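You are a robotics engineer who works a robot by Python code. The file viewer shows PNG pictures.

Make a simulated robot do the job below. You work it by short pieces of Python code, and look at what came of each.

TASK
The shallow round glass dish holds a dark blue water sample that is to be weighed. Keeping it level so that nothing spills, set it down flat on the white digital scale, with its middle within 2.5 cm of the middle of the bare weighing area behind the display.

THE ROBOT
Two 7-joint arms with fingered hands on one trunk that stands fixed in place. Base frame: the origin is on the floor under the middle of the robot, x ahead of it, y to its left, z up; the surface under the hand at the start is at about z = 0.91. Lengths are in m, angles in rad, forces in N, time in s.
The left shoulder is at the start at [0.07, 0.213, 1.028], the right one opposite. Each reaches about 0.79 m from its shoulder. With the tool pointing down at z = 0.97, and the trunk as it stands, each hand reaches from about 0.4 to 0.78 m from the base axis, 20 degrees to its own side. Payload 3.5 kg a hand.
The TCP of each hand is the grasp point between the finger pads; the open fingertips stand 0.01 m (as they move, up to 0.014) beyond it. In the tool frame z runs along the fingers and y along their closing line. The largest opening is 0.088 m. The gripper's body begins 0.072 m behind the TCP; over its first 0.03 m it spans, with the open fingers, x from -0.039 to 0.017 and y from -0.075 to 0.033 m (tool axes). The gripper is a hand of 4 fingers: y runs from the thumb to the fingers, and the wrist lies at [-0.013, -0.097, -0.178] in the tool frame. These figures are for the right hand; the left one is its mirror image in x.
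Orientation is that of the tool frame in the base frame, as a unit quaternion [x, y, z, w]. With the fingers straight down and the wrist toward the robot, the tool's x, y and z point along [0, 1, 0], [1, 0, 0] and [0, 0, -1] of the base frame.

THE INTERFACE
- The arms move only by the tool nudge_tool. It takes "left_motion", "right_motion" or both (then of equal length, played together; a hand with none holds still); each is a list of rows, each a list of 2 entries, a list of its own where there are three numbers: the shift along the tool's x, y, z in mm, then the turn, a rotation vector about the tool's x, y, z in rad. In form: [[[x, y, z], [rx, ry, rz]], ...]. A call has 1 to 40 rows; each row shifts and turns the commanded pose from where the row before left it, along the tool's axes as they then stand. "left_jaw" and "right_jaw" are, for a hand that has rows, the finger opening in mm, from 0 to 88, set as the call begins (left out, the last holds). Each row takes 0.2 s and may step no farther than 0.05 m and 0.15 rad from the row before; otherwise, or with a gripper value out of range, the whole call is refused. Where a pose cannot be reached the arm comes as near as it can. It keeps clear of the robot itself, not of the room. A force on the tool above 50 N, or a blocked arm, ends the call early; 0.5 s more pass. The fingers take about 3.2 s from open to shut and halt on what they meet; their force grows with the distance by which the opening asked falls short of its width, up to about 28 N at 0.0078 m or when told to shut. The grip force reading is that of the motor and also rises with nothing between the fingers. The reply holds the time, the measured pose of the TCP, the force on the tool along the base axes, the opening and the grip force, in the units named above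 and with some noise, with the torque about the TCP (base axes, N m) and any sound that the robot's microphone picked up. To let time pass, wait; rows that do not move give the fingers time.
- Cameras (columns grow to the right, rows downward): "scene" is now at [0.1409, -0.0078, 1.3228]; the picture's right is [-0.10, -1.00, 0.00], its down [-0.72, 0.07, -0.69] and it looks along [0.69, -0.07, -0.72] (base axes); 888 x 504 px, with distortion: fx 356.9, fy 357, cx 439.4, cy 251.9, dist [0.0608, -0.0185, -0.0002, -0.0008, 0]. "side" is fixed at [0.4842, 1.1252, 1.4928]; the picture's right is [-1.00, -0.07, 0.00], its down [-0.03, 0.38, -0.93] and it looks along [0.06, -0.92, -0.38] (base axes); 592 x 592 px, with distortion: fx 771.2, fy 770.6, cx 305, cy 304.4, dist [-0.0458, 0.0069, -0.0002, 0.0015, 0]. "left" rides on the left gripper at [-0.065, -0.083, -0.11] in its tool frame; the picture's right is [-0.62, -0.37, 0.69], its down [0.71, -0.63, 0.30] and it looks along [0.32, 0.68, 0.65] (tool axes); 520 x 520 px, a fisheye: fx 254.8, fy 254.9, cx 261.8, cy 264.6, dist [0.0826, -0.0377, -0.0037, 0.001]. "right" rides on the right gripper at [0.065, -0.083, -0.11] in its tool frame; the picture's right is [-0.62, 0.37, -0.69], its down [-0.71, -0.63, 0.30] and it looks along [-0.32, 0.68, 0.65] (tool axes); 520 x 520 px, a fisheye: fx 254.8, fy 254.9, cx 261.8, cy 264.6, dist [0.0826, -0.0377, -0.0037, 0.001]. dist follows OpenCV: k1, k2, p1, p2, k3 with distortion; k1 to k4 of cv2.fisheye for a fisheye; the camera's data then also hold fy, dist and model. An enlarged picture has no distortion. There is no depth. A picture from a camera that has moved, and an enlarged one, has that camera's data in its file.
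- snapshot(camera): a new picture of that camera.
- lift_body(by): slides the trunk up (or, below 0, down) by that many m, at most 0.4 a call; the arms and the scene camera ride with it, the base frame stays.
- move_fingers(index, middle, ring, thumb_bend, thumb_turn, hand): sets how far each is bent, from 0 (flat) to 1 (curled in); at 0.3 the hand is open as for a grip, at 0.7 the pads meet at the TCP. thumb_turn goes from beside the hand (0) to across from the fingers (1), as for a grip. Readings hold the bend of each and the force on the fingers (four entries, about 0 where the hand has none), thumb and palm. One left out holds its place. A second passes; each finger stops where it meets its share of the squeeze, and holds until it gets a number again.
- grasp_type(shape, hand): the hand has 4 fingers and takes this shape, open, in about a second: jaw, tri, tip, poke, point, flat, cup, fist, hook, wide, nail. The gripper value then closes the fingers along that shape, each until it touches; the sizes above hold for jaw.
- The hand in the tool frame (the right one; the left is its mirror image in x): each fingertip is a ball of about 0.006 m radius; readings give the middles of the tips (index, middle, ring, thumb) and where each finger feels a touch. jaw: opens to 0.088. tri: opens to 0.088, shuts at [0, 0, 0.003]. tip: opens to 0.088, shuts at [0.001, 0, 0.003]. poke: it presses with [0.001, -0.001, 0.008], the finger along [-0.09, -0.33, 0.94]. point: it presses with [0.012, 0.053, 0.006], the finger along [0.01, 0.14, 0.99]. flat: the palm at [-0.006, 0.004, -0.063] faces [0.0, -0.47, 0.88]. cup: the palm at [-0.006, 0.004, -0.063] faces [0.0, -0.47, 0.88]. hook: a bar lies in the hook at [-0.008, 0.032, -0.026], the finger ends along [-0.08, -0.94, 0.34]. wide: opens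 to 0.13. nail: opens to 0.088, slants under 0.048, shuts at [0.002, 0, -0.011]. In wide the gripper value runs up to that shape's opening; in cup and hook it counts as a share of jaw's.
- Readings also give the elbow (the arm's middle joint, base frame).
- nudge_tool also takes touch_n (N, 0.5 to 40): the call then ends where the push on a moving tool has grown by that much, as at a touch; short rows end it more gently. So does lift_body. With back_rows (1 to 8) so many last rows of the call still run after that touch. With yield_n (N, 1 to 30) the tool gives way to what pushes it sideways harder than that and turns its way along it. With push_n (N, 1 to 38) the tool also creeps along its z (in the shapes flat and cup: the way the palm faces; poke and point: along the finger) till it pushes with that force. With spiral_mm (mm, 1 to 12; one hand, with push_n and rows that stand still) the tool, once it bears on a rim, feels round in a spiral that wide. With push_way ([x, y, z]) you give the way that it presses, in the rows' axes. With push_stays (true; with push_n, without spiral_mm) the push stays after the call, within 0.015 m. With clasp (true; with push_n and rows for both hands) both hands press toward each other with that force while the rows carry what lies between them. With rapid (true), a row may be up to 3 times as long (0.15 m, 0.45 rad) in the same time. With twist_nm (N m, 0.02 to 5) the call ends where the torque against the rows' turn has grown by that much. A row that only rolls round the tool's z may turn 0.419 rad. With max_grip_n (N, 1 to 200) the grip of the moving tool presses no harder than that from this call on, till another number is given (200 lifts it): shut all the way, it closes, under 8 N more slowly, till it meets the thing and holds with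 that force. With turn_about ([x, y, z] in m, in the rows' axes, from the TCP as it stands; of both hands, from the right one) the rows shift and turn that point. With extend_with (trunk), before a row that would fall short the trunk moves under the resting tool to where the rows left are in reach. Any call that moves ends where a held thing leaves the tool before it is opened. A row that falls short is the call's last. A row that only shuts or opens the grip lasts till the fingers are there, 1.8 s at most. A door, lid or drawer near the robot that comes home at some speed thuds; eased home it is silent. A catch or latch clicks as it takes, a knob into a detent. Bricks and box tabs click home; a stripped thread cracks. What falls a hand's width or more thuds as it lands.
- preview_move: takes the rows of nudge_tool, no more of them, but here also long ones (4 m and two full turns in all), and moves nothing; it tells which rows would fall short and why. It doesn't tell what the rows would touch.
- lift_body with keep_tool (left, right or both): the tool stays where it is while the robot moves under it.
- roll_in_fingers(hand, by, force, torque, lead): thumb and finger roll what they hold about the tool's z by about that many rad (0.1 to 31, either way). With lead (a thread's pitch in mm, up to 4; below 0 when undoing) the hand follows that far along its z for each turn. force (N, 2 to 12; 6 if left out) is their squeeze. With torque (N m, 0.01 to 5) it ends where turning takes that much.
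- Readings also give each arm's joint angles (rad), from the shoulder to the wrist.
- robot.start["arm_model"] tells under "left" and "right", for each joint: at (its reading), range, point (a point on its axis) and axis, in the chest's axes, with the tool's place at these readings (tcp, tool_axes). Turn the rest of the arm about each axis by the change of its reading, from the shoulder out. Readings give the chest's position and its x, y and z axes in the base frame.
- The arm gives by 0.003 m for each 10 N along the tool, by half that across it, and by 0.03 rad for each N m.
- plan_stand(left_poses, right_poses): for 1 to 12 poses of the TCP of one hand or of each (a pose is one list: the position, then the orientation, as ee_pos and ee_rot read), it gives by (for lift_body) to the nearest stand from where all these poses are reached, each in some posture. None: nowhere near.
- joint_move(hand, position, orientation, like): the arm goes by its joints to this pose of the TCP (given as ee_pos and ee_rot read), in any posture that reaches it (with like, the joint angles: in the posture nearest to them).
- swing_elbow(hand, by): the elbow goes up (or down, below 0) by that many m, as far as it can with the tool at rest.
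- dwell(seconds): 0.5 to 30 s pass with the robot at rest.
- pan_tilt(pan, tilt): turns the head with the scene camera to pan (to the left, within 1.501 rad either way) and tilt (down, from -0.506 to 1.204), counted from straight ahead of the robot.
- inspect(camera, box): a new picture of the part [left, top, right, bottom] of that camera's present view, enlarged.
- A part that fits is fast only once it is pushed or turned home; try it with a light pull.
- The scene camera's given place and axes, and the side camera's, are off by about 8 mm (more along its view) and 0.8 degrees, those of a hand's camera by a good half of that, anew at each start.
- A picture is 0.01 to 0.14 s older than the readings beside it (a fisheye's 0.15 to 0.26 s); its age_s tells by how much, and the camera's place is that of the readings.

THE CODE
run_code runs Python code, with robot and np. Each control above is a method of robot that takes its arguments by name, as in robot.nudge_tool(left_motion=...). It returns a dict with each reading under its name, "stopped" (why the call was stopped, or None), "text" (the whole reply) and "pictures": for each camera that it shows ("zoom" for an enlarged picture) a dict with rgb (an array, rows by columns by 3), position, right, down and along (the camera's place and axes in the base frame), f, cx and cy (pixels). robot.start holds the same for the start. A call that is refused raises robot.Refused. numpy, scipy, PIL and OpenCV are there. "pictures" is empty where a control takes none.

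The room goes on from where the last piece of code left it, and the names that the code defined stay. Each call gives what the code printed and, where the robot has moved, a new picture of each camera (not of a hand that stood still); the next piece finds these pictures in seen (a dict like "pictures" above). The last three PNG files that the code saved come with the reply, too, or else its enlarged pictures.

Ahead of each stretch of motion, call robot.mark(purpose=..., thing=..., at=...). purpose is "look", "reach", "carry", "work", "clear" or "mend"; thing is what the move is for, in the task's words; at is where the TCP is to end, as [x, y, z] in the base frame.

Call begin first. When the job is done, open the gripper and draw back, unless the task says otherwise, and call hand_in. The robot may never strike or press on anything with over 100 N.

Request:
begin()

```text
The code runs in /workdir/runs/start0.
t: 0.0
left_ee_pos: [0.4947, 0.2679, 1.138]
left_ee_rot: [0.707, 0.707, 0.0, 0.0]
left_ft_force: [0.1, -0.8, 0.2]
left_ft_torque: [0.0, -0.01, 0.0]
left_opening: 0.0879
left_grip_force: 0.0
left_shape: jaw
left_bend: [0.3, 0.3, 0.3, 0.3, 0.97]
left_finger forces: [0.0, 0.0, 0.1, 0.1, 0.1, 0.0]
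left_fingertips: [[-0.0055, 0.0491, 0.0019], [0.0094, 0.0507, 0.0033], [0.0235, 0.0504, 0.0003], [-0.0003, -0.0507, 0.0014]]
left_joint angles: [2.965, 0.525, 0.621, 1.545, 1.073, -0.642, -0.698]
left_elbow: [0.1392, 0.3427, 1.2843]
right_ee_pos: [0.5335, -0.174, 1.1741]
right_ee_rot: [0.707, 0.708, 0.0, 0.0]
right_ft_force: [0.0, -1.1, 0.3]
right_ft_torque: [0.0, -0.04, 0.01]
right_opening: 0.0878
right_grip_force: 0.0
right_shape: jaw
right_bend: [0.3, 0.3, 0.3, 0.3, 0.97]
right_finger forces: [0.1, 0.0, 0.1, 0.1, 0.1, 0.1]
right_fingertips: [[0.0051, 0.0487, 0.0019], [-0.0092, 0.0496, 0.0032], [-0.0219, 0.0494, 0.0003], [0.0004, -0.0499, 0.001]]
right_joint angles: [2.822, 0.216, 0.677, 1.234, 1.051, -0.789, -0.611]
right_elbow: [0.182, -0.256, 1.3005]
trunk travel left (down, up): [-0.591, 0.249]
chest position: [0.002, 0.0014, 1.027]
chest axes: [[1.0, 0.0, -0.0026], [0.0, 1.0, -0.0005], [0.0026, 0.0005, 1.0]]
head pan, tilt: [-0.096, 0.803]
at 0 s; pictures: scene, right, left, side
```

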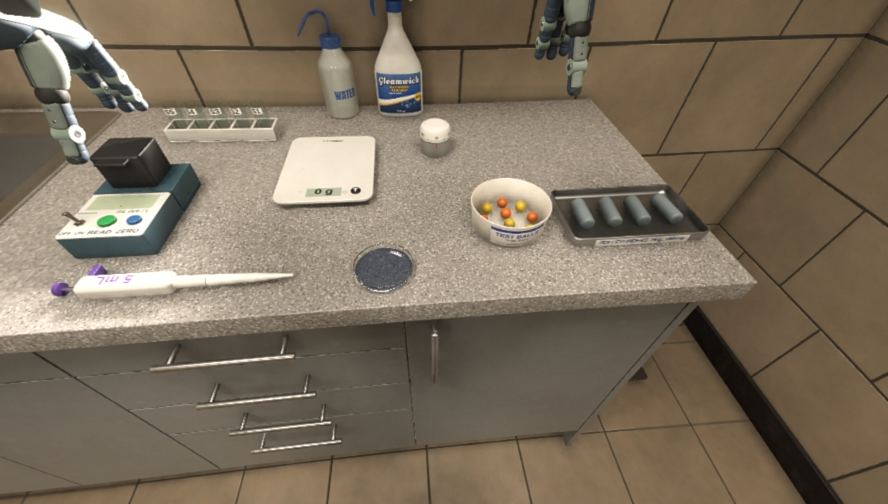

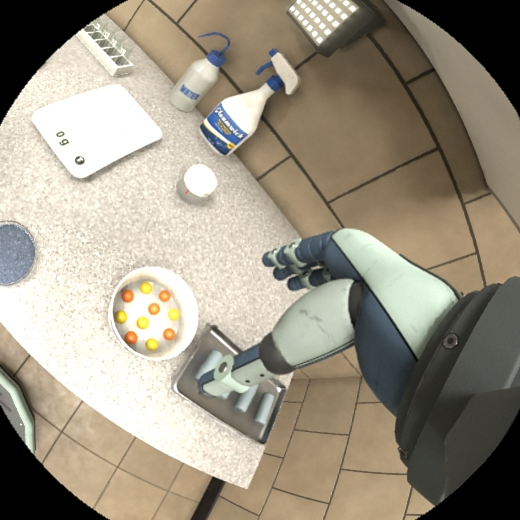

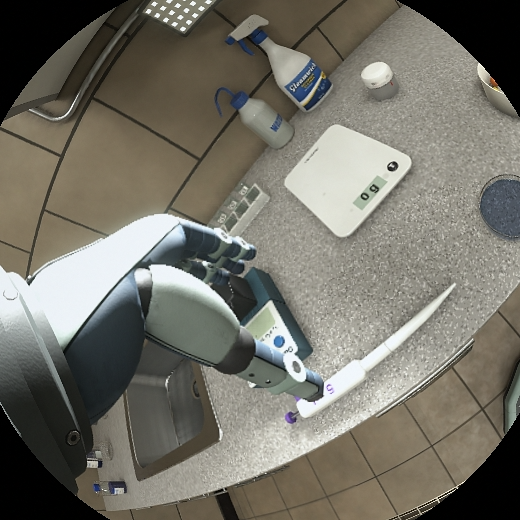

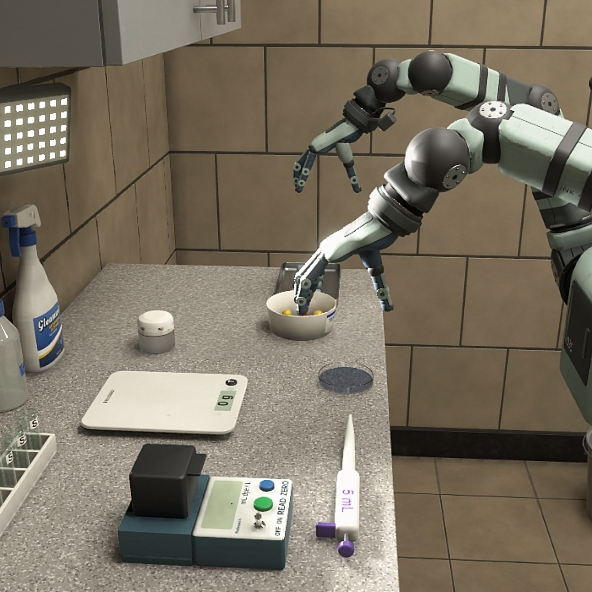

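```python
from PIL import Image
import cv2
Z={}
def insp(name,cam,box):
    r=robot.inspect(camera=cam,box=box)
    p=r['pictures']['zoom']; Z[name]=p
    Image.fromarray(p['rgb']).save(name+'.png')
    print(name,{k:v for k,v in p.items() if k!='rgb'},p['rgb'].shape)
    return p
insp('sc_dish','scene',[339,225,429,315])
insp('si_dish','side',[296,328,396,428])
insp('sc_scale','scene',[260,110,390,230])
print(robot.start.keys())
for k,p in robot.start['pictures'].items(): print(k,{a:b for a,b in p.items() if a!='rgb'})
```

```text
sc_dish {'position': array([ 0.1409, -0.0078,  1.3228]), 'right': array([-9.590e-02, -9.954e-01,  7.000e-04]), 'down': array([-0.7174,  0.0686, -0.6933]), 'along': array([ 0.6901, -0.067 , -0.7206]), 'f': 2004.5, 'cx': 753.5, 'cy': 151.0, 'age_s': 0.078} (505, 888, 3)
si_dish {'position': array([0.4842, 1.1252, 1.4928]), 'right': array([-0.9977, -0.0683,  0.    ]), 'down': array([-0.0257,  0.3759, -0.9263]), 'along': array([ 0.0633, -0.9241, -0.3768]), 'f': 4554.4, 'cx': 53.6, 'cy': -139.6, 'age_s': 0.097} (592, 592, 3)
sc_scale {'position': array([ 0.1409, -0.0078,  1.3228]), 'right': array([-9.590e-02, -9.954e-01,  7.000e-04]), 'down': array([-0.7174,  0.0686, -0.6933]), 'along': array([ 0.6901, -0.067 , -0.7206]), 'f': 1515.3, 'cx': 922.8, 'cy': 596.1, 'age_s': 0.078} (505, 888, 3)
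dict_keys(['stopped', 'text', 't', 'left_ee_pos', 'left_ee_rot', 'left_ft_force', 'left_ft_torque', 'left_opening', 'left_grip_force', 'left_shape', 'left_bend', 'left_finger forces', 'left_fingertips', 'left_joint angles', 'left_elbow', 'right_ee_pos', 'right_ee_rot', 'right_ft_force', 'right_ft_torque', 'right_opening', 'right_grip_force', 'right_shape', 'right_bend', 'right_finger forces', 'right_fingertips', 'right_joint angles', 'right_elbow', 'trunk travel left (down, up)', 'chest position', 'chest axes', 'head pan, tilt', 'pictures', 'arm_model'])
scene {'position': array([ 0.1409, -0.0078,  1.3228]), 'right': array([-9.590e-02, -9.954e-01,  7.000e-04]), 'down': array([-0.7174,  0.0686, -0.6933]), 'along': array([ 0.6901, -0.067 , -0.7206]), 'f': 356.9, 'cx': 439.4, 'cy': 251.9, 'fy': 357.0, 'dist': array([ 0.0608, -0.0185, -0.0002, -0.0008,  0.    ]), 'model': 'radial', 'age_s': 0.078}
right {'position': array([ 0.4517, -0.1096,  1.2834]), 'right': array([ 0.37  , -0.6196,  0.6922]), 'down': array([-0.6292, -0.7153, -0.304 ]), 'along': array([ 0.6835, -0.3231, -0.6545]), 'f': 254.8, 'cx': 261.8, 'cy': 264.6, 'fy': 254.9, 'dist': array([ 0.0826, -0.0377, -0.0037,  0.001 ]), 'model': 'fisheye', 'age_s': 0.23}
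left {'position': array([0.4113, 0.2019, 1.2495]), 'right': array([-0.3688, -0.6198, -0.6928]), 'down': array([-0.6303,  0.7145, -0.3038]), 'along': array([ 0.6832,  0.3246, -0.654 ]), 'f': 254.8, 'cx': 261.8, 'cy': 264.6, 'fy': 254.9, 'dist': array([ 0.0826, -0.0377, -0.0037,  0.001 ]), 'model': 'fisheye', 'age_s': 0.232}
side {'position': array([0.4842, 1.1252, 1.4928]), 'right': array([-0.9977, -0.0683,  0.    ]), 'down': array([-0.0257,  0.3759, -0.9263]), 'along': array([ 0.0633, -0.9241, -0.3768]), 'f': 771.2, 'cx': 305.0, 'cy': 304.4, 'fy': 770.6, 'dist': array([-0.0458,  0.0069, -0.0002,  0.0015,  0.    ]), 'model': 'radial', 'age_s': 0.097}
at 0 s; pictures: sc_dish.png, si_dish.png, sc_scale.png
```

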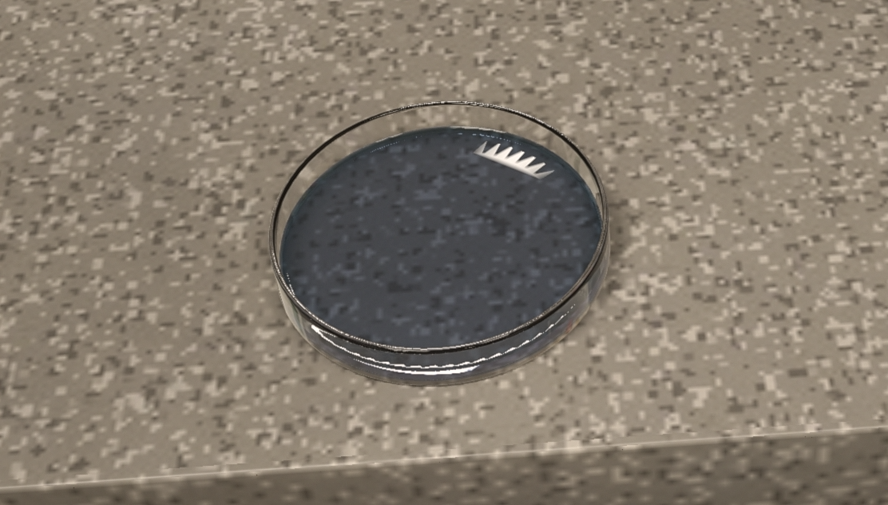

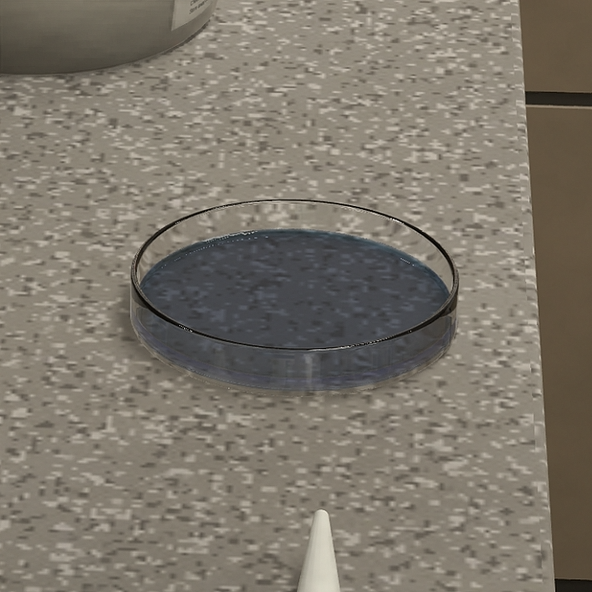

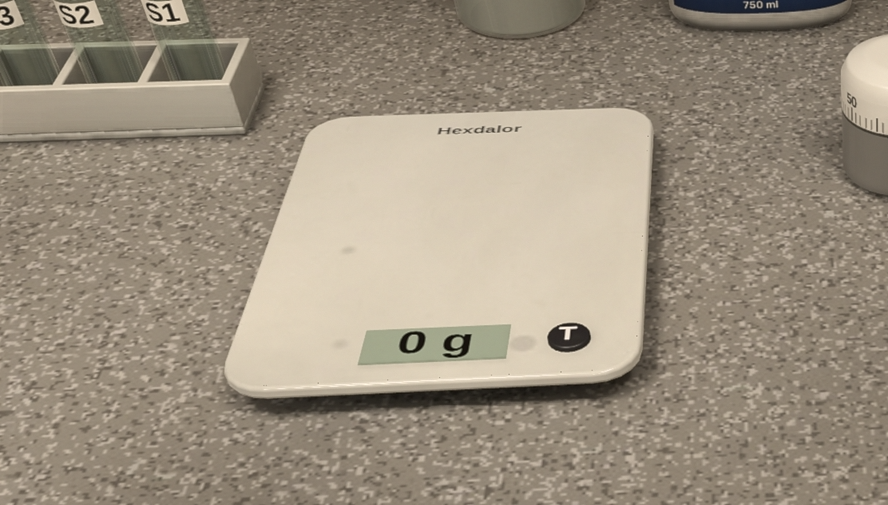

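```python
insp('si_scale','side',[70,310,260,500])
insp('l_scale','left',[275,105,425,255])
insp('r_scale','right',[20,55,170,205])
```

```text
si_scale {'position': array([0.4842, 1.1252, 1.4928]), 'right': array([-0.9977, -0.0683,  0.    ]), 'down': array([-0.0257,  0.3759, -0.9263]), 'along': array([ 0.0633, -0.9241, -0.3768]), 'f': 2376.5, 'cx': 730.7, 'cy': -16.8, 'age_s': 0.097} (592, 592, 3)
l_scale {'position': array([0.4113, 0.2019, 1.2495]), 'right': array([-0.3688, -0.6198, -0.6928]), 'down': array([-0.6303,  0.7145, -0.3038]), 'along': array([ 0.6832,  0.3246, -0.654 ]), 'f': 664.7, 'cx': -34.5, 'cy': 543.1, 'age_s': 0.232} (520, 520, 3)
r_scale {'position': array([ 0.4517, -0.1096,  1.2834]), 'right': array([ 0.37  , -0.6196,  0.6922]), 'down': array([-0.6292, -0.7153, -0.304 ]), 'along': array([ 0.6835, -0.3231, -0.6545]), 'f': 273.8, 'cx': 587.0, 'cy': 587.0, 'age_s': 0.23} (520, 520, 3)
at 0 s; pictures: si_scale.png, l_scale.png, r_scale.png
```

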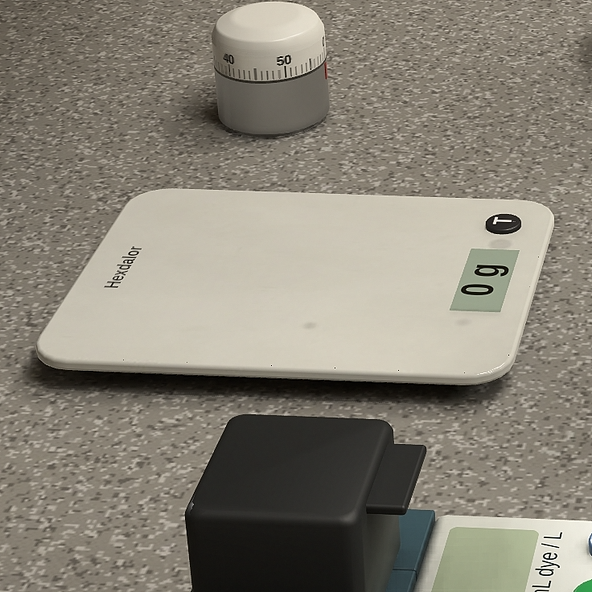

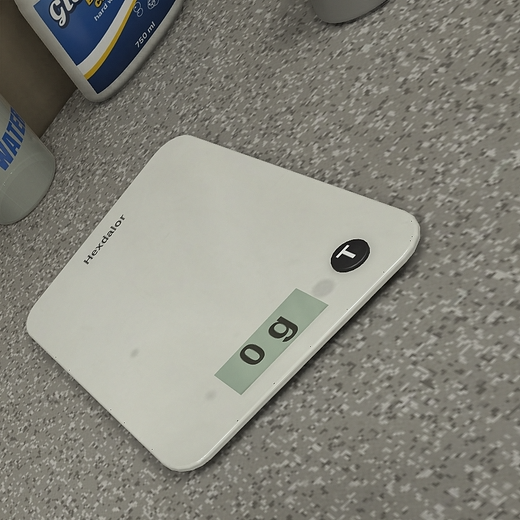

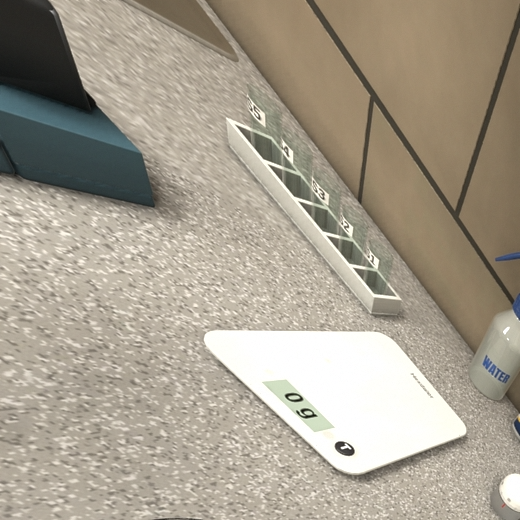

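```python
insp('l_dish','left',[440,165,520,245])
insp('r_dish','right',[0,213,80,293])
print(robot.start['arm_model'])
```

```text
l_dish {'position': array([0.4113, 0.2019, 1.2495]), 'right': array([-0.3688, -0.6198, -0.6928]), 'down': array([-0.6303,  0.7145, -0.3038]), 'along': array([ 0.6832,  0.3246, -0.654 ]), 'f': 658.6, 'cx': -533.0, 'cy': 492.0, 'age_s': 0.232} (520, 520, 3)
r_dish {'position': array([ 0.4517, -0.1096,  1.2834]), 'right': array([ 0.37  , -0.6196,  0.6922]), 'down': array([-0.6292, -0.7153, -0.304 ]), 'along': array([ 0.6835, -0.3231, -0.6545]), 'f': 727.8, 'cx': 1123.9, 'cy': 310.5, 'age_s': 0.23} (520, 520, 3)
{'left': {'at': [2.96584, 0.525, 0.62064, 1.54427, 1.07303, -0.64158, -0.69743], 'range': [[-1.15192, 2.96706], [-0.40143, 2.56563], [-2.56563, 2.56563], [0.03491, 2.51327], [-1.46608, 1.46608], [-2.00713, 2.00713], [-3.00197, 3.00197]], 'point': [[0.0674, 0.1449, 0.0004], [0.0674, 0.2124, 0.0004], [0.0806, 0.2568, 0.0759], [0.136, 0.3457, 0.2563], [0.3292, 0.252, 0.3183], [0.3906, 0.2798, 0.2923], [0.4239, 0.2798, 0.2485]], 'axis': [[0.0, -1.0, -0.0005], [-0.985, -0.0001, 0.1723], [-0.1491, -0.5009, -0.8526], [0.5026, 0.7041, -0.5016], [0.1265, 0.514, 0.8484], [0.5114, -0.7666, 0.3882], [-0.6052, -0.0006, 0.796]], 'slides': [False, False, False, False, False, False, False], 'tcp': [0.4883, 0.2673, 0.1149], 'tool_axes': [[-0.0003, 1.0, 0.0006], [1.0, 0.0003, 0.0043], [0.0043, 0.0006, -1.0]]}, 'right': {'at': [2.82202, 0.21572, 0.67789, 1.23465, 1.05051, -0.78959, -0.61156], 'range': [[-1.15192, 2.96706], [-0.40143, 2.56563], [-2.56563, 2.56563], [0.03491, 2.51327], [-1.46608, 1.46608], [-2.00713, 2.00713], [-3.00197, 3.00197]], 'point': [[0.0674, -0.1459, 0.0003], [0.0674, -0.2134, 0.0002], [0.0943, -0.2324, 0.0824], [0.1798, -0.259, 0.2708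], [0.3665, -0.1582, 0.341], [0.4308, -0.1877, 0.3259], [0.4641, -0.1876, 0.2821]], 'axis': [[0.0, -1.0, -0.0005], [0.9502, 0.0001, -0.3117], [0.3044, -0.2146, 0.9281], [-0.544, 0.7606, 0.3543], [-0.0294, 0.4047, -0.914], [-0.4572, -0.8186, -0.3477], [0.605, 0.0003, -0.7962]], 'slides': [False, False, False, False, False, False, False], 'tcp': [0.5284, -0.175, 0.1485], 'tool_axes': [[0.0, 1.0, 0.0004], [1.0, 0.0, 0.004], [0.004, 0.0004, -1.0]]}}
at 0 s; pictures: l_dish.png, r_dish.png
```

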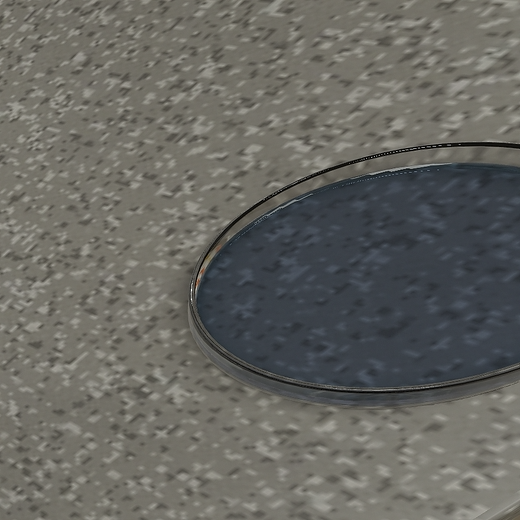

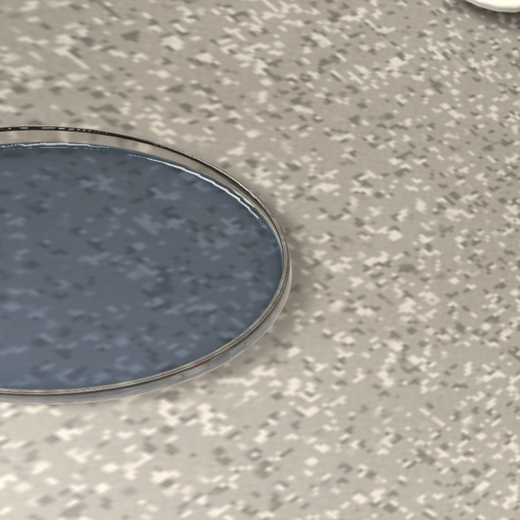

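```python
from scipy.optimize import least_squares
from scipy.spatial.transform import Rotation as Rot
def camR(p): return np.array([p['right'],p['down'],p['along']]).T
def ray(p,uv,c=None):
    d=np.array([(uv[0]-p['cx'])/p['f'],(uv[1]-p['cy'])/p['f'],1.]); R=camR(p); o=np.array(p['position'])
    if c is not None:
        o=o+R@c[:3]; R=R@Rot.from_rotvec(c[3:]).as_matrix()
    d=R@d
    return o,d/np.linalg.norm(d)
def onz(p,uv,z,c=None):
    o,d=ray(p,uv,c); return o+d*(z-o[2])/d[2]
def proj(p,X,c=None):
    R=camR(p); o=np.array(p['position'])
    if c is not None:
        o=o+R@c[:3]; R=R@Rot.from_rotvec(c[3:]).as_matrix()
    q=(np.atleast_2d(X)-o)@R
    return np.c_[q[:,0]/q[:,2]*p['f']+p['cx'],q[:,1]/q[:,2]*p['f']+p['cy']]
def tri(obs):
    A=np.zeros((3,3));b=np.zeros(3)
    for n,uv in obs.items():
        o,d=ray(Z[n],uv);M=np.eye(3)-np.outer(d,d);A+=M;b+=M@o
    return np.linalg.solve(A,b)
P={'BL':{'sc_scale':(368,330),'si_scale':(449,310),'l_scale':(214,375),'r_scale':(285,379)},
'BR':{'sc_scale':(511,324),'si_scale':(471,249),'l_scale':(297,289),'r_scale':(333,428)},
'FR':{'sc_scale':(507,358),'si_scale':(520,250),'l_scale':(328,305),'r_scale':(311,432)},
'FL':{'sc_scale':(358,365),'si_scale':(501,312),'l_scale':(243,395),'r_scale':(263,381)},
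'T':{'sc_scale':(569,334),'si_scale':(503,221),'l_scale':(350,254),'r_scale':(345,448)},
'spot':{'sc_scale':(348,250),'si_scale':(310,325),'l_scale':(134,353)},
'H':{'sc_scale':(438,131),'si_scale':(112,288),'l_scale':(86,263),'r_scale':(411,374)},
'r':{'sc_scale':(522,128),'si_scale':(136,246),'l_scale':(124,214),'r_scale':(432,398)}}
for k,o in P.items(): print(k,tri(o).round(4))
rim={'sc_dish':[(271,238),(450,102),(607,210),(420,350),(330,140),(560,132),(540,319),(305,312)],
'si_dish':[(132,272),(290,200),(458,277),(300,349),(190,331),(400,333),(400,220),(190,216)],
'l_dish':[(191,298),(470,144),(370,390),(300,179),(230,228),(240,362),(500,373)],
'r_dish':[(288,262),(40,128),(30,391),(200,164),(200,362),(260,319),(260,208)]}
for n,pts in rim.items():
    for z in (0.915,0.925):
        Q=np.array([onz(Z[n],uv,z) for uv in pts])[:,:2]
        s=least_squares(lambda v:np.linalg.norm(Q-v[:2],axis=1)-v[2],[*Q.mean(0),.04])
        print(n,z,s.x.round(4),np.abs(s.fun).max().round(4))
cams=['sc','si','l','r']
names=list(P)
def ci(n): return cams.index(n.split('_')[0])
def res(v):
    C=v[:24].reshape(4,6); X=v[24:24+3*len(names)].reshape(-1,3); D=v[-4:]
    r=[]
    for i in range(4):
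        s=1 if i<2 else .55
        r+=list(C[i,:3]/(np.array([.005,.005,.008])*s))+list(C[i,3:]/(.008*s))
    for k,x in zip(names,X):
        for n,uv in P[k].items(): r+=list((proj(Z[n],x,C[ci(n)])[0]-uv)/1.2)
    for n,pts in rim.items():
        for uv in pts:
            q=onz(Z[n],uv,D[2],C[ci(n)]); r.append((np.linalg.norm(q[:2]-D[:2])-D[3])/.0005)
    zs=[x[2] for k,x in zip(names,X) if k!='T']
    r+=list((np.array(zs)-np.mean(zs))/.0003)
    return np.array(r)
v0=np.r_[np.zeros(24),np.concatenate([tri(P[k]) for k in names]),.48,.04,.925,.043]
s=least_squares(res,v0,x_scale=.001)
C=s.x[:24].reshape(4,6);print(C.round(4));print(dict(zip(names,s.x[24:-4].reshape(-1,3).round(4).tolist())));print('dish',s.x[-4:].round(4),s.cost)
print(np.sqrt(np.diag(np.linalg.inv(s.jac.T@s.jac)))[-7:])
```

```text
BL [0.6803 0.168  0.9337]
BR [0.6793 0.1088 0.9336]
FR [0.6555 0.1088 0.9343]
FL [0.657  0.1677 0.9337]
T [0.6681 0.0833 0.9359]
spot [0.7404 0.1894 0.9383]
H [0.843  0.1586 0.9334]
r [0.8431 0.1183 0.9338]
sc_dish 0.915 [0.5138 0.0421 0.0456] 0.0004
sc_dish 0.925 [0.5047 0.0409 0.0445] 0.0004
si_dish 0.915 [0.4946 0.004  0.0447] 0.0006
si_dish 0.925 [0.4944 0.0234 0.0439] 0.0006
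l_dish 0.915 [0.4951 0.0285 0.0445] 0.0007
l_dish 0.925 [0.4926 0.0336 0.0432] 0.0007
r_dish 0.915 [0.4959 0.0313 0.043 ] 0.0008
r_dish 0.925 [0.4947 0.0275 0.0418] 0.0008
[[ 0.0031  0.0066  0.0064 -0.0038  0.0048 -0.0047]
 [-0.      0.0025  0.0039 -0.0035  0.0005  0.0013]
 [ 0.0005 -0.0001  0.0028 -0.001   0.0013 -0.0007]
 [ 0.0022 -0.0022 -0.0066  0.0012  0.0005  0.0025]]
{'BL': [0.6807, 0.1688, 0.9285], 'BR': [0.6801, 0.1094, 0.9284], 'FR': [0.6564, 0.1093, 0.9285], 'FL': [0.6568, 0.1685, 0.9284], 'T': [0.6686, 0.0839, 0.9301], 'spot': [0.7421, 0.1866, 0.9285], 'H': [0.8435, 0.1592, 0.9285], 'r': [0.8441, 0.1184, 0.9285]}
dish [0.4939 0.0341 0.9232 0.0432] 23.063593822795657
[0.0040275  0.00237301 0.00338326 0.00252835 0.00207745 0.0033939
 0.0002904 ]
at 0 s; pictures: none, as the robot has not moved
```

```python
def rect(n,z,x0,x1,y0,y1,res=.0004,c=None,p=None):
    p=p or Z[n]
    xs=np.arange(x1,x0,-res); ys=np.arange(y1,y0,-res)
    YY,XX=np.meshgrid(ys,xs)
    uv=proj(p,np.c_[XX.ravel(),YY.ravel(),np.full(XX.size,z)],c).astype(np.float32)
    return cv2.remap(p['rgb'],uv[:,0].reshape(XX.shape),uv[:,1].reshape(XX.shape),cv2.INTER_LINEAR)
ims=[rect(n,.9285,.62,.89,.03,.25,.0005,C[ci(n)]) for n in ['sc_scale','si_scale','l_scale']]
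Image.fromarray(np.hstack(ims)).save('top_scale.png')
ims=[rect(n,.91,.43,.58,-.04,.11,.0003,C[ci(n)]) for n in ['sc_dish','si_dish','l_dish','r_dish']]
Image.fromarray(np.vstack([np.hstack(ims[:2]),np.hstack(ims[2:])])).save('top_dish.png')
D=s.x[-4:]
th=np.linspace(0,2*np.pi,60)
out=[]
for n in ['sc_dish','si_dish']:
    im=Z[n]['rgb'].copy()
    for dz,col in ((0,(255,0,0)),(-.013,(0,255,0)),(-.015,(255,255,0))):
        for u,v in proj(Z[n],np.c_[D[0]+(D[3]+.0005)*np.cos(th),D[1]+(D[3]+.0005)*np.sin(th),np.full(60,D[2]+dz)],C[ci(n)]):
            cv2.circle(im,(int(round(u)),int(round(v))),0,col,-1)
    out.append(im)
Image.fromarray(cv2.resize(np.hstack([out[0][80:420,250:630],out[1][120:460,110:480]]),None,fx=2,fy=2)).save('ov.png')
```

```text
at 0 s; pictures: top_scale.png, top_dish.png, ov.png
```

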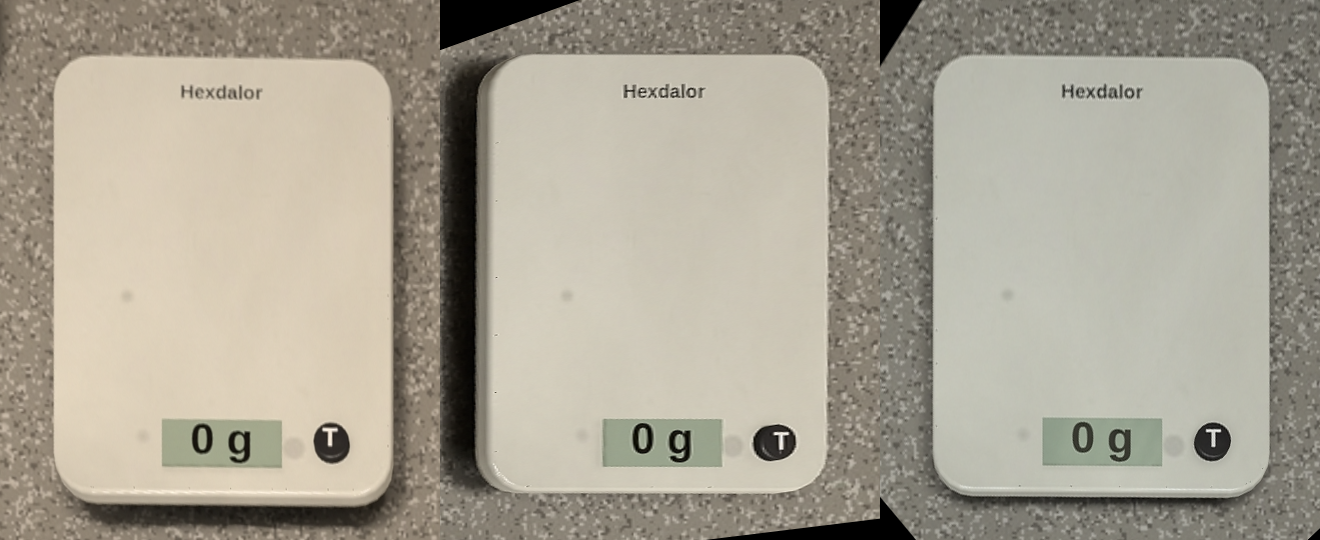

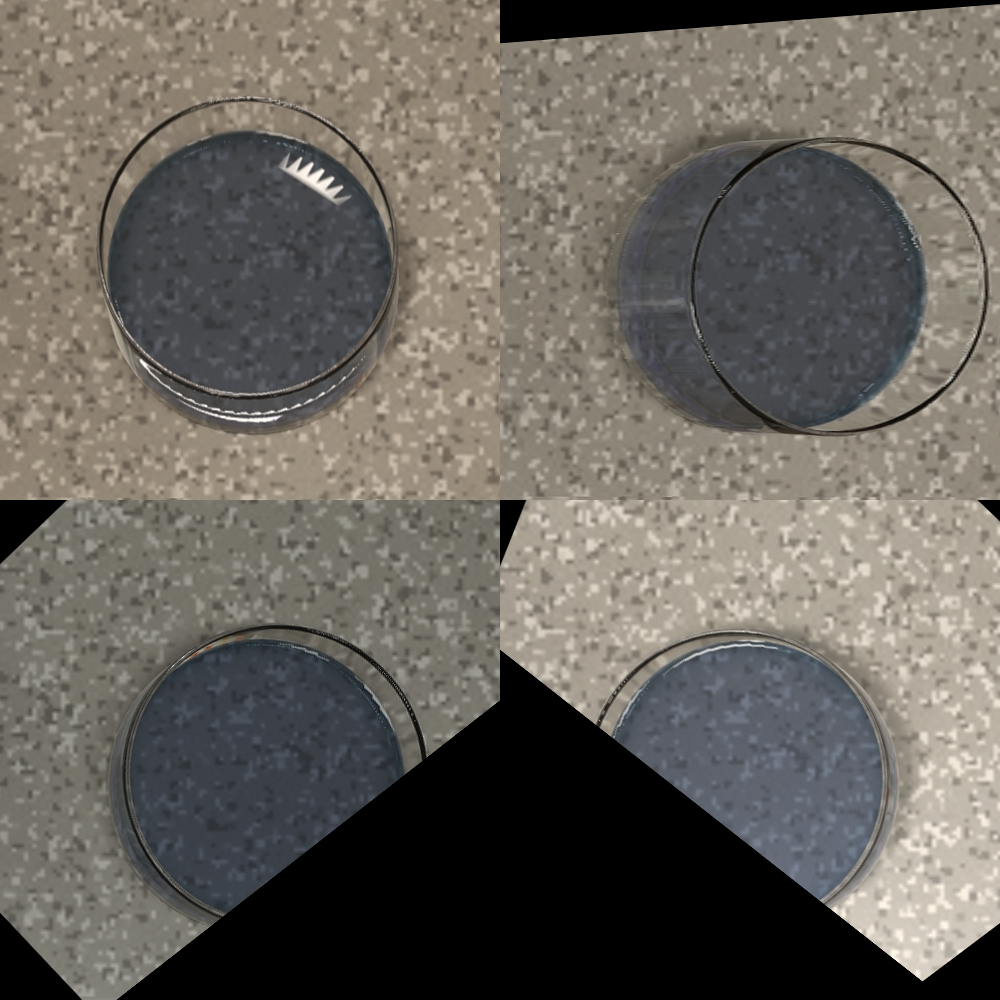

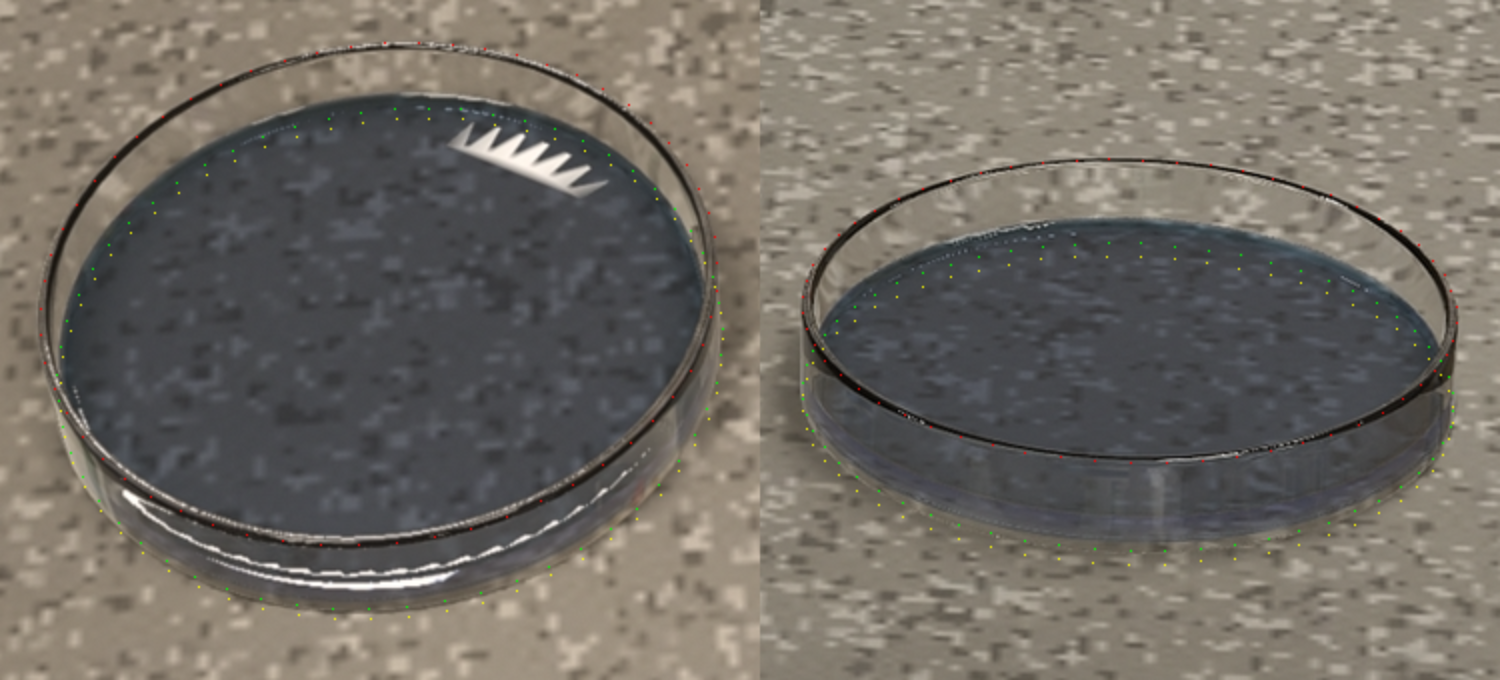

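```python
insp('si_lh','side',[280,210,410,340])
insp('si_rh','side',[280,110,380,210])
insp('sc_lh','scene',[10,20,170,180])
def Rtool(yaw=0,lean_x=0,lean_y=0):
    R0=np.array([[0,1,0],[1,0,0],[0,0,-1.]]).T
    return Rot.from_euler('z',yaw)*Rot.from_matrix(R0)*Rot.from_rotvec([lean_x,0,0])*Rot.from_rotvec([0,lean_y,0])
for yaw in (-.8,-.6,-.4,-.2,0,.2,.4):
    q=Rtool(yaw).as_quat().tolist()
    for X in (.771,.76):
        r=robot.plan_stand(left_poses=[[.494,.034,.92]+q,[X,.139,.938]+q,[X,.139,.96]+q])
        print(yaw,X,r['text'])
```

```text
si_lh {'position': array([0.4842, 1.1252, 1.4928]), 'right': array([-0.9977, -0.0683,  0.    ]), 'down': array([-0.0257,  0.3759, -0.9263]), 'along': array([ 0.0633, -0.9241, -0.3768]), 'f': 3506.1, 'cx': 114.0, 'cy': 429.8, 'age_s': 0.097} (592, 592, 3)
si_rh {'position': array([0.4842, 1.1252, 1.4928]), 'right': array([-0.9977, -0.0683,  0.    ]), 'down': array([-0.0257,  0.3759, -0.9263]), 'along': array([ 0.0633, -0.9241, -0.3768]), 'f': 4535.2, 'cx': 149.0, 'cy': 1147.5, 'age_s': 0.097} (592, 592, 3)
sc_lh {'position': array([ 0.1409, -0.0078,  1.3228]), 'right': array([-9.590e-02, -9.954e-01,  7.000e-04]), 'down': array([-0.7174,  0.0686, -0.6933]), 'along': array([ 0.6901, -0.067 , -0.7206]), 'f': 1168.5, 'cx': 1427.2, 'cy': 728.4, 'age_s': 0.078} (505, 888, 3)
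-0.8 0.771 by: None
-0.8 0.76 by: None
-0.6 0.771 by: None
-0.6 0.76 by: None
-0.4 0.771 by: None
-0.4 0.76 by: None
-0.2 0.771 by: None
-0.2 0.76 by: None
0 0.771 by: None
0 0.76 by: None
0.2 0.771 by: None
0.2 0.76 by: None
0.4 0.771 by: None
0.4 0.76 by: None
at 0 s; pictures: scene, side, si_lh.png, si_rh.png, sc_lh.png
```

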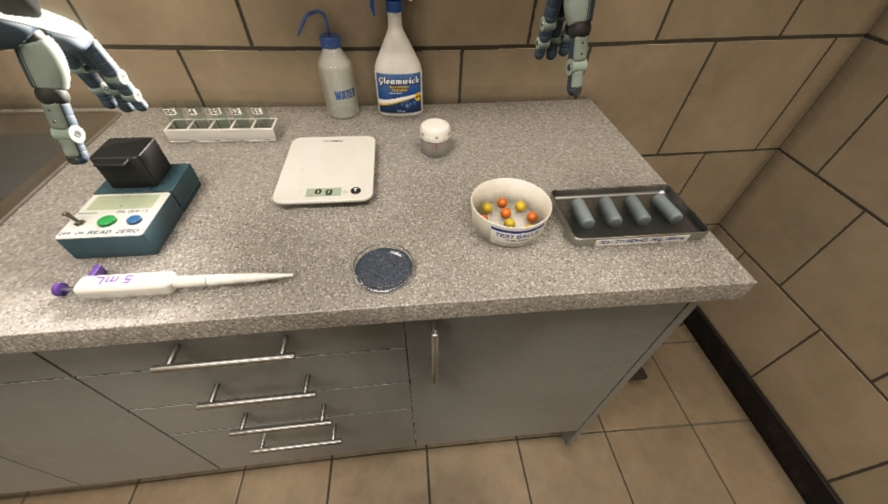

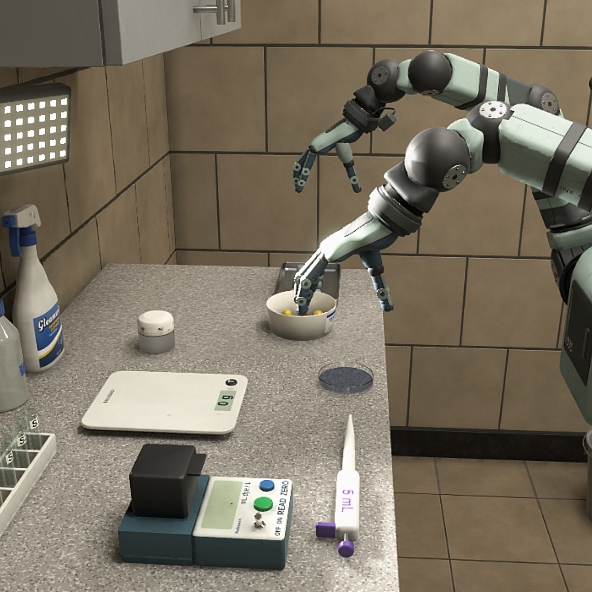

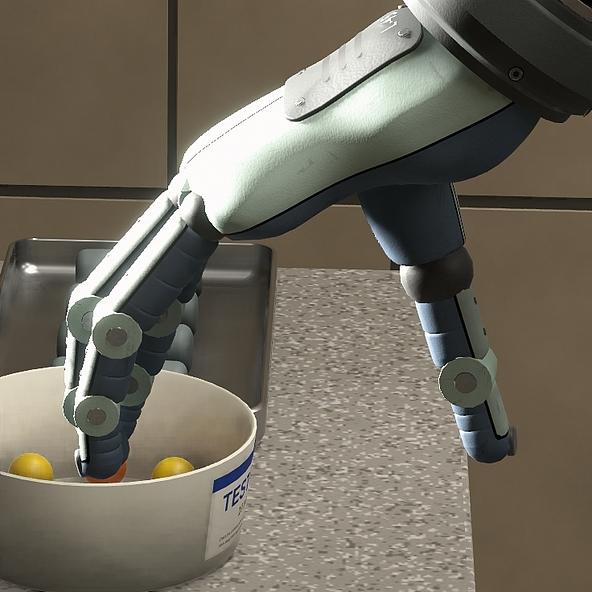

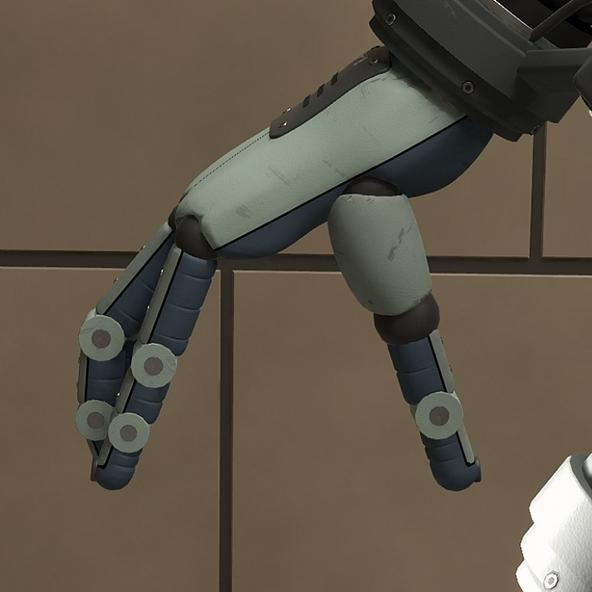

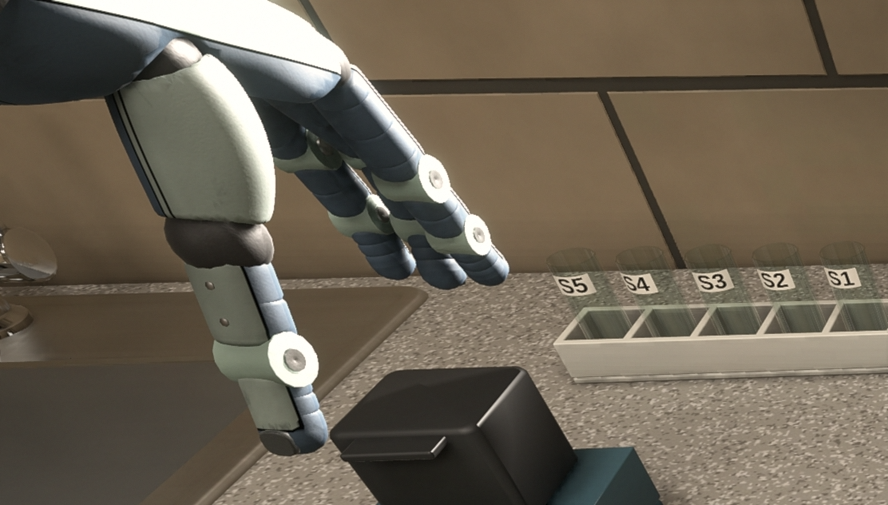

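```python
for yaw in (-.8,-.4,-.2,0,.2):
    q=Rtool(yaw).as_quat().tolist()
    o=[]
    for p in ([.494,.034,.92],[.771,.139,.938],[.76,.139,.938],[.75,.139,.938],[.74,.139,.938],[.72,.139,.938]):
        r=robot.plan_stand(left_poses=[p+q]); o.append(r['text'])
    print(yaw,o)
```

```text
-0.8 ['by: 0.0', 'by: None', 'by: None', 'by: None', 'by: None', 'by: None']
-0.4 ['by: 0.0', 'by: None', 'by: None', 'by: None', 'by: None', 'by: None']
-0.2 ['by: 0.0', 'by: None', 'by: None', 'by: None', 'by: None', 'by: 0.1']
0 ['by: 0.0', 'by: None', 'by: None', 'by: None', 'by: None', 'by: 0.1']
0.2 ['by: 0.0', 'by: None', 'by: None', 'by: None', 'by: None', 'by: 0.1']
at 0 s; pictures: scene, side
```

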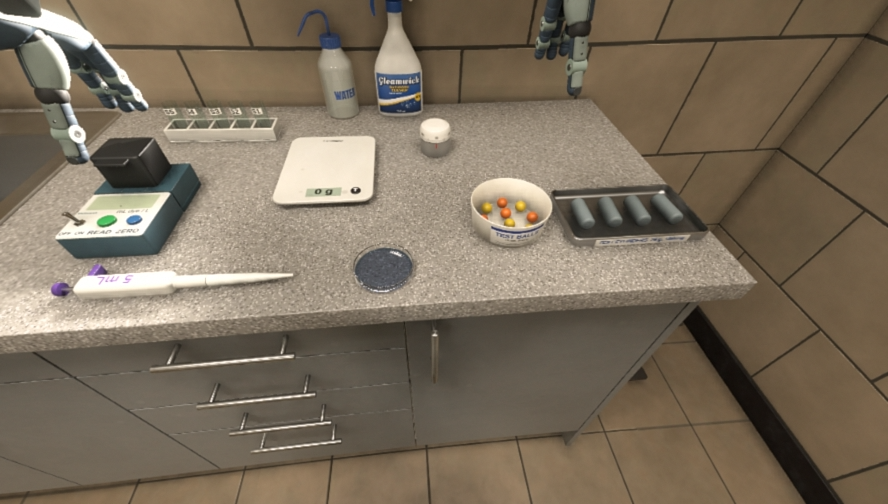

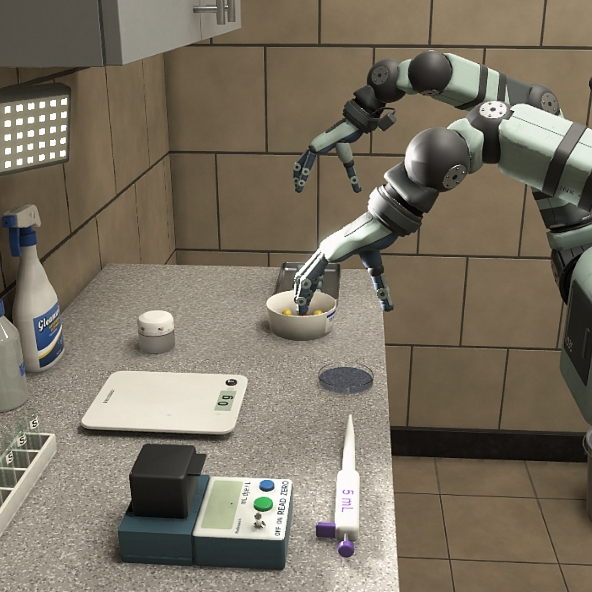

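```python
AM=robot.start['arm_model']
chest0=np.array(robot.start['chest position']); chA=np.array(robot.start['chest axes'])
def fk(q,hand='left',lift=0,all=False):
    m=AM[hand]; R=np.eye(3); t=np.zeros(3); pts=[]
    for i in range(7):
        a=np.array(m['axis'][i]);a/=np.linalg.norm(a);p=np.array(m['point'][i])
        pts.append(R@p+t)
        Ri=Rot.from_rotvec(a*(q[i]-m['at'][i])).as_matrix()
        t=t+R@(p-Ri@p); R=R@Ri
    W=lambda x:chest0+[0,0,lift]+chA.T@x
    pos=W(R@np.array(m['tcp'])+t); Rt=chA.T@R@np.array(m['tool_axes']).T
    return (pos,Rt,[W(x) for x in pts]) if all else (pos,Rt)
print(fk(AM['left']['at']))
lo,hi=np.array(AM['left']['range']).T
from scipy.optimize import minimize
rng=np.random.default_rng(0)
def maxreach(lean=0,lift=None,marg=.05,n=8,z=.94):
    best=[]
    for k in range(n):
        q0=np.r_[rng.uniform(lo+.2,hi-.2),.1,0] if k else np.r_[AM['left']['at'],.1,0]
        def con(v):
            p,R=fk(v[:7],lift=v[7]); e=(Rtool(v[8],lean).inv()*Rot.from_matrix(R)).as_rotvec()
            return np.r_[p[1]-.139,p[2]-z,e*.2]
        b=list(zip(lo+marg,hi-marg))+[(-.3,.249) if lift is None else (lift,lift+1e-6),(-1.5,1.5)]
        r=minimize(lambda v:-fk(v[:7],lift=v[7])[0][0],q0,constraints={'type':'eq','fun':con},bounds=b,method='SLSQP')
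        if r.success: best.append((round(-r.fun,4),r.x.round(2).tolist()))
    return sorted(best,reverse=True)
for lift in (None,0):
  for b in maxreach(lift=lift): print(b)
def rows_to(p0,R0,p1,R1):
    return [(R0.inv().apply(np.array(p1)-p0)*1000).tolist(),(R0.inv()*R1).as_rotvec().tolist()]
p0=np.array(robot.start['left_ee_pos']);R0=Rot.from_quat(robot.start['left_ee_rot'])
for X in (.73,.75,.76,.771):
    print(X,robot.preview_move(left_motion=[rows_to(p0,R0,[X,.139,.94],Rtool(0))])['text'])
```

```text
(array([0.49059874, 0.26875745, 1.14049677]), array([[-2.98440000e-04,  1.00001118e+00,  1.70000000e-03],
       [ 1.00000030e+00,  3.02150000e-04,  1.00000000e-04],
       [ 1.00780000e-04,  1.69985000e-03, -1.00001148e+00]]))
(np.float64(0.7549), [1.67, -0.12, -0.09, 0.2, 0.0, -0.83, 0.16, 0.09, 0.02])
(np.float64(0.7549), [1.67, -0.12, -0.09, 0.2, -0.0, -0.83, 0.16, 0.09, 0.02])
(np.float64(0.7549), [1.67, -0.12, -0.09, 0.2, -0.0, -0.83, 0.16, 0.09, 0.02])
(np.float64(0.7431), [1.48, -0.06, 2.52, 0.13, 0.51, 0.88, -2.12, 0.13, 0.2])
(np.float64(0.7431), [1.48, -0.06, 2.52, 0.13, 0.5, 0.88, -2.11, 0.13, 0.2])
(np.float64(0.7375), [1.5, -0.16, -2.52, 0.1, -0.63, 0.75, 2.2, 0.13, -0.2])
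(np.float64(-0.4215), [-1.1, -0.14, 0.52, 0.44, -0.21, 1.96, 0.66, 0.25, 1.16])
(np.float64(0.7479), [1.82, -0.11, -0.06, 0.19, -0.0, -0.99, 0.14, 0.0, 0.02])
(np.float64(0.7479), [1.82, -0.12, -0.06, 0.2, 0.0, -0.99, 0.14, 0.0, 0.02])
(np.float64(0.7479), [1.82, -0.12, -0.06, 0.2, 0.0, -0.99, 0.14, 0.0, 0.02])
(np.float64(-0.0484), [1.05, 2.48, -1.78, 2.46, -1.42, -1.31, 2.95, 0.0, 0.22])
0.73 every row is in reach
left fingertips at the last pose, as now bent (base frame): [[0.777, 0.134, 0.94], [0.778, 0.148, 0.939], [0.778, 0.162, 0.942], [0.678, 0.139, 0.941]]
0.75 every row is in reach
left fingertips at the last pose, as now bent (base frame): [[0.797, 0.134, 0.94], [0.798, 0.148, 0.939], [0.798, 0.162, 0.942], [0.698, 0.139, 0.941]]
0.76 left hand would fall short: row 1 (row 1: the arm is stretched; short by 0.013 m and 0.0 rad; no clear posture reaches the last pose from here; it does with the tool turned by [0.367, -0.367, 0.0] rad about the base axes; with extend_with the robot looks for a place from which the rows are in reach)
left fingertips at the last pose, as now bent (base frame): [[0.807, 0.134, 0.94], [0.808, 0.148, 0.939], [0.808, 0.162, 0.942], [0.708, 0.139, 0.941]]
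0.771 left hand would fall short: row 1 (row 1: the arm is stretched; short by 0.031 m and 0.0 rad; no clear posture reaches the last pose from here; it does with the tool turned by [0.0, -0.524, 0.0] rad about the base axes; with extend_with the robot looks for a place from which the rows are in reach)
left fingertips at the last pose, as now bent (base frame): [[0.818, 0.134, 0.94], [0.819, 0.148, 0.939], [0.819, 0.162, 0.942], [0.719, 0.139, 0.941]]
at 0 s; pictures: scene, side
```

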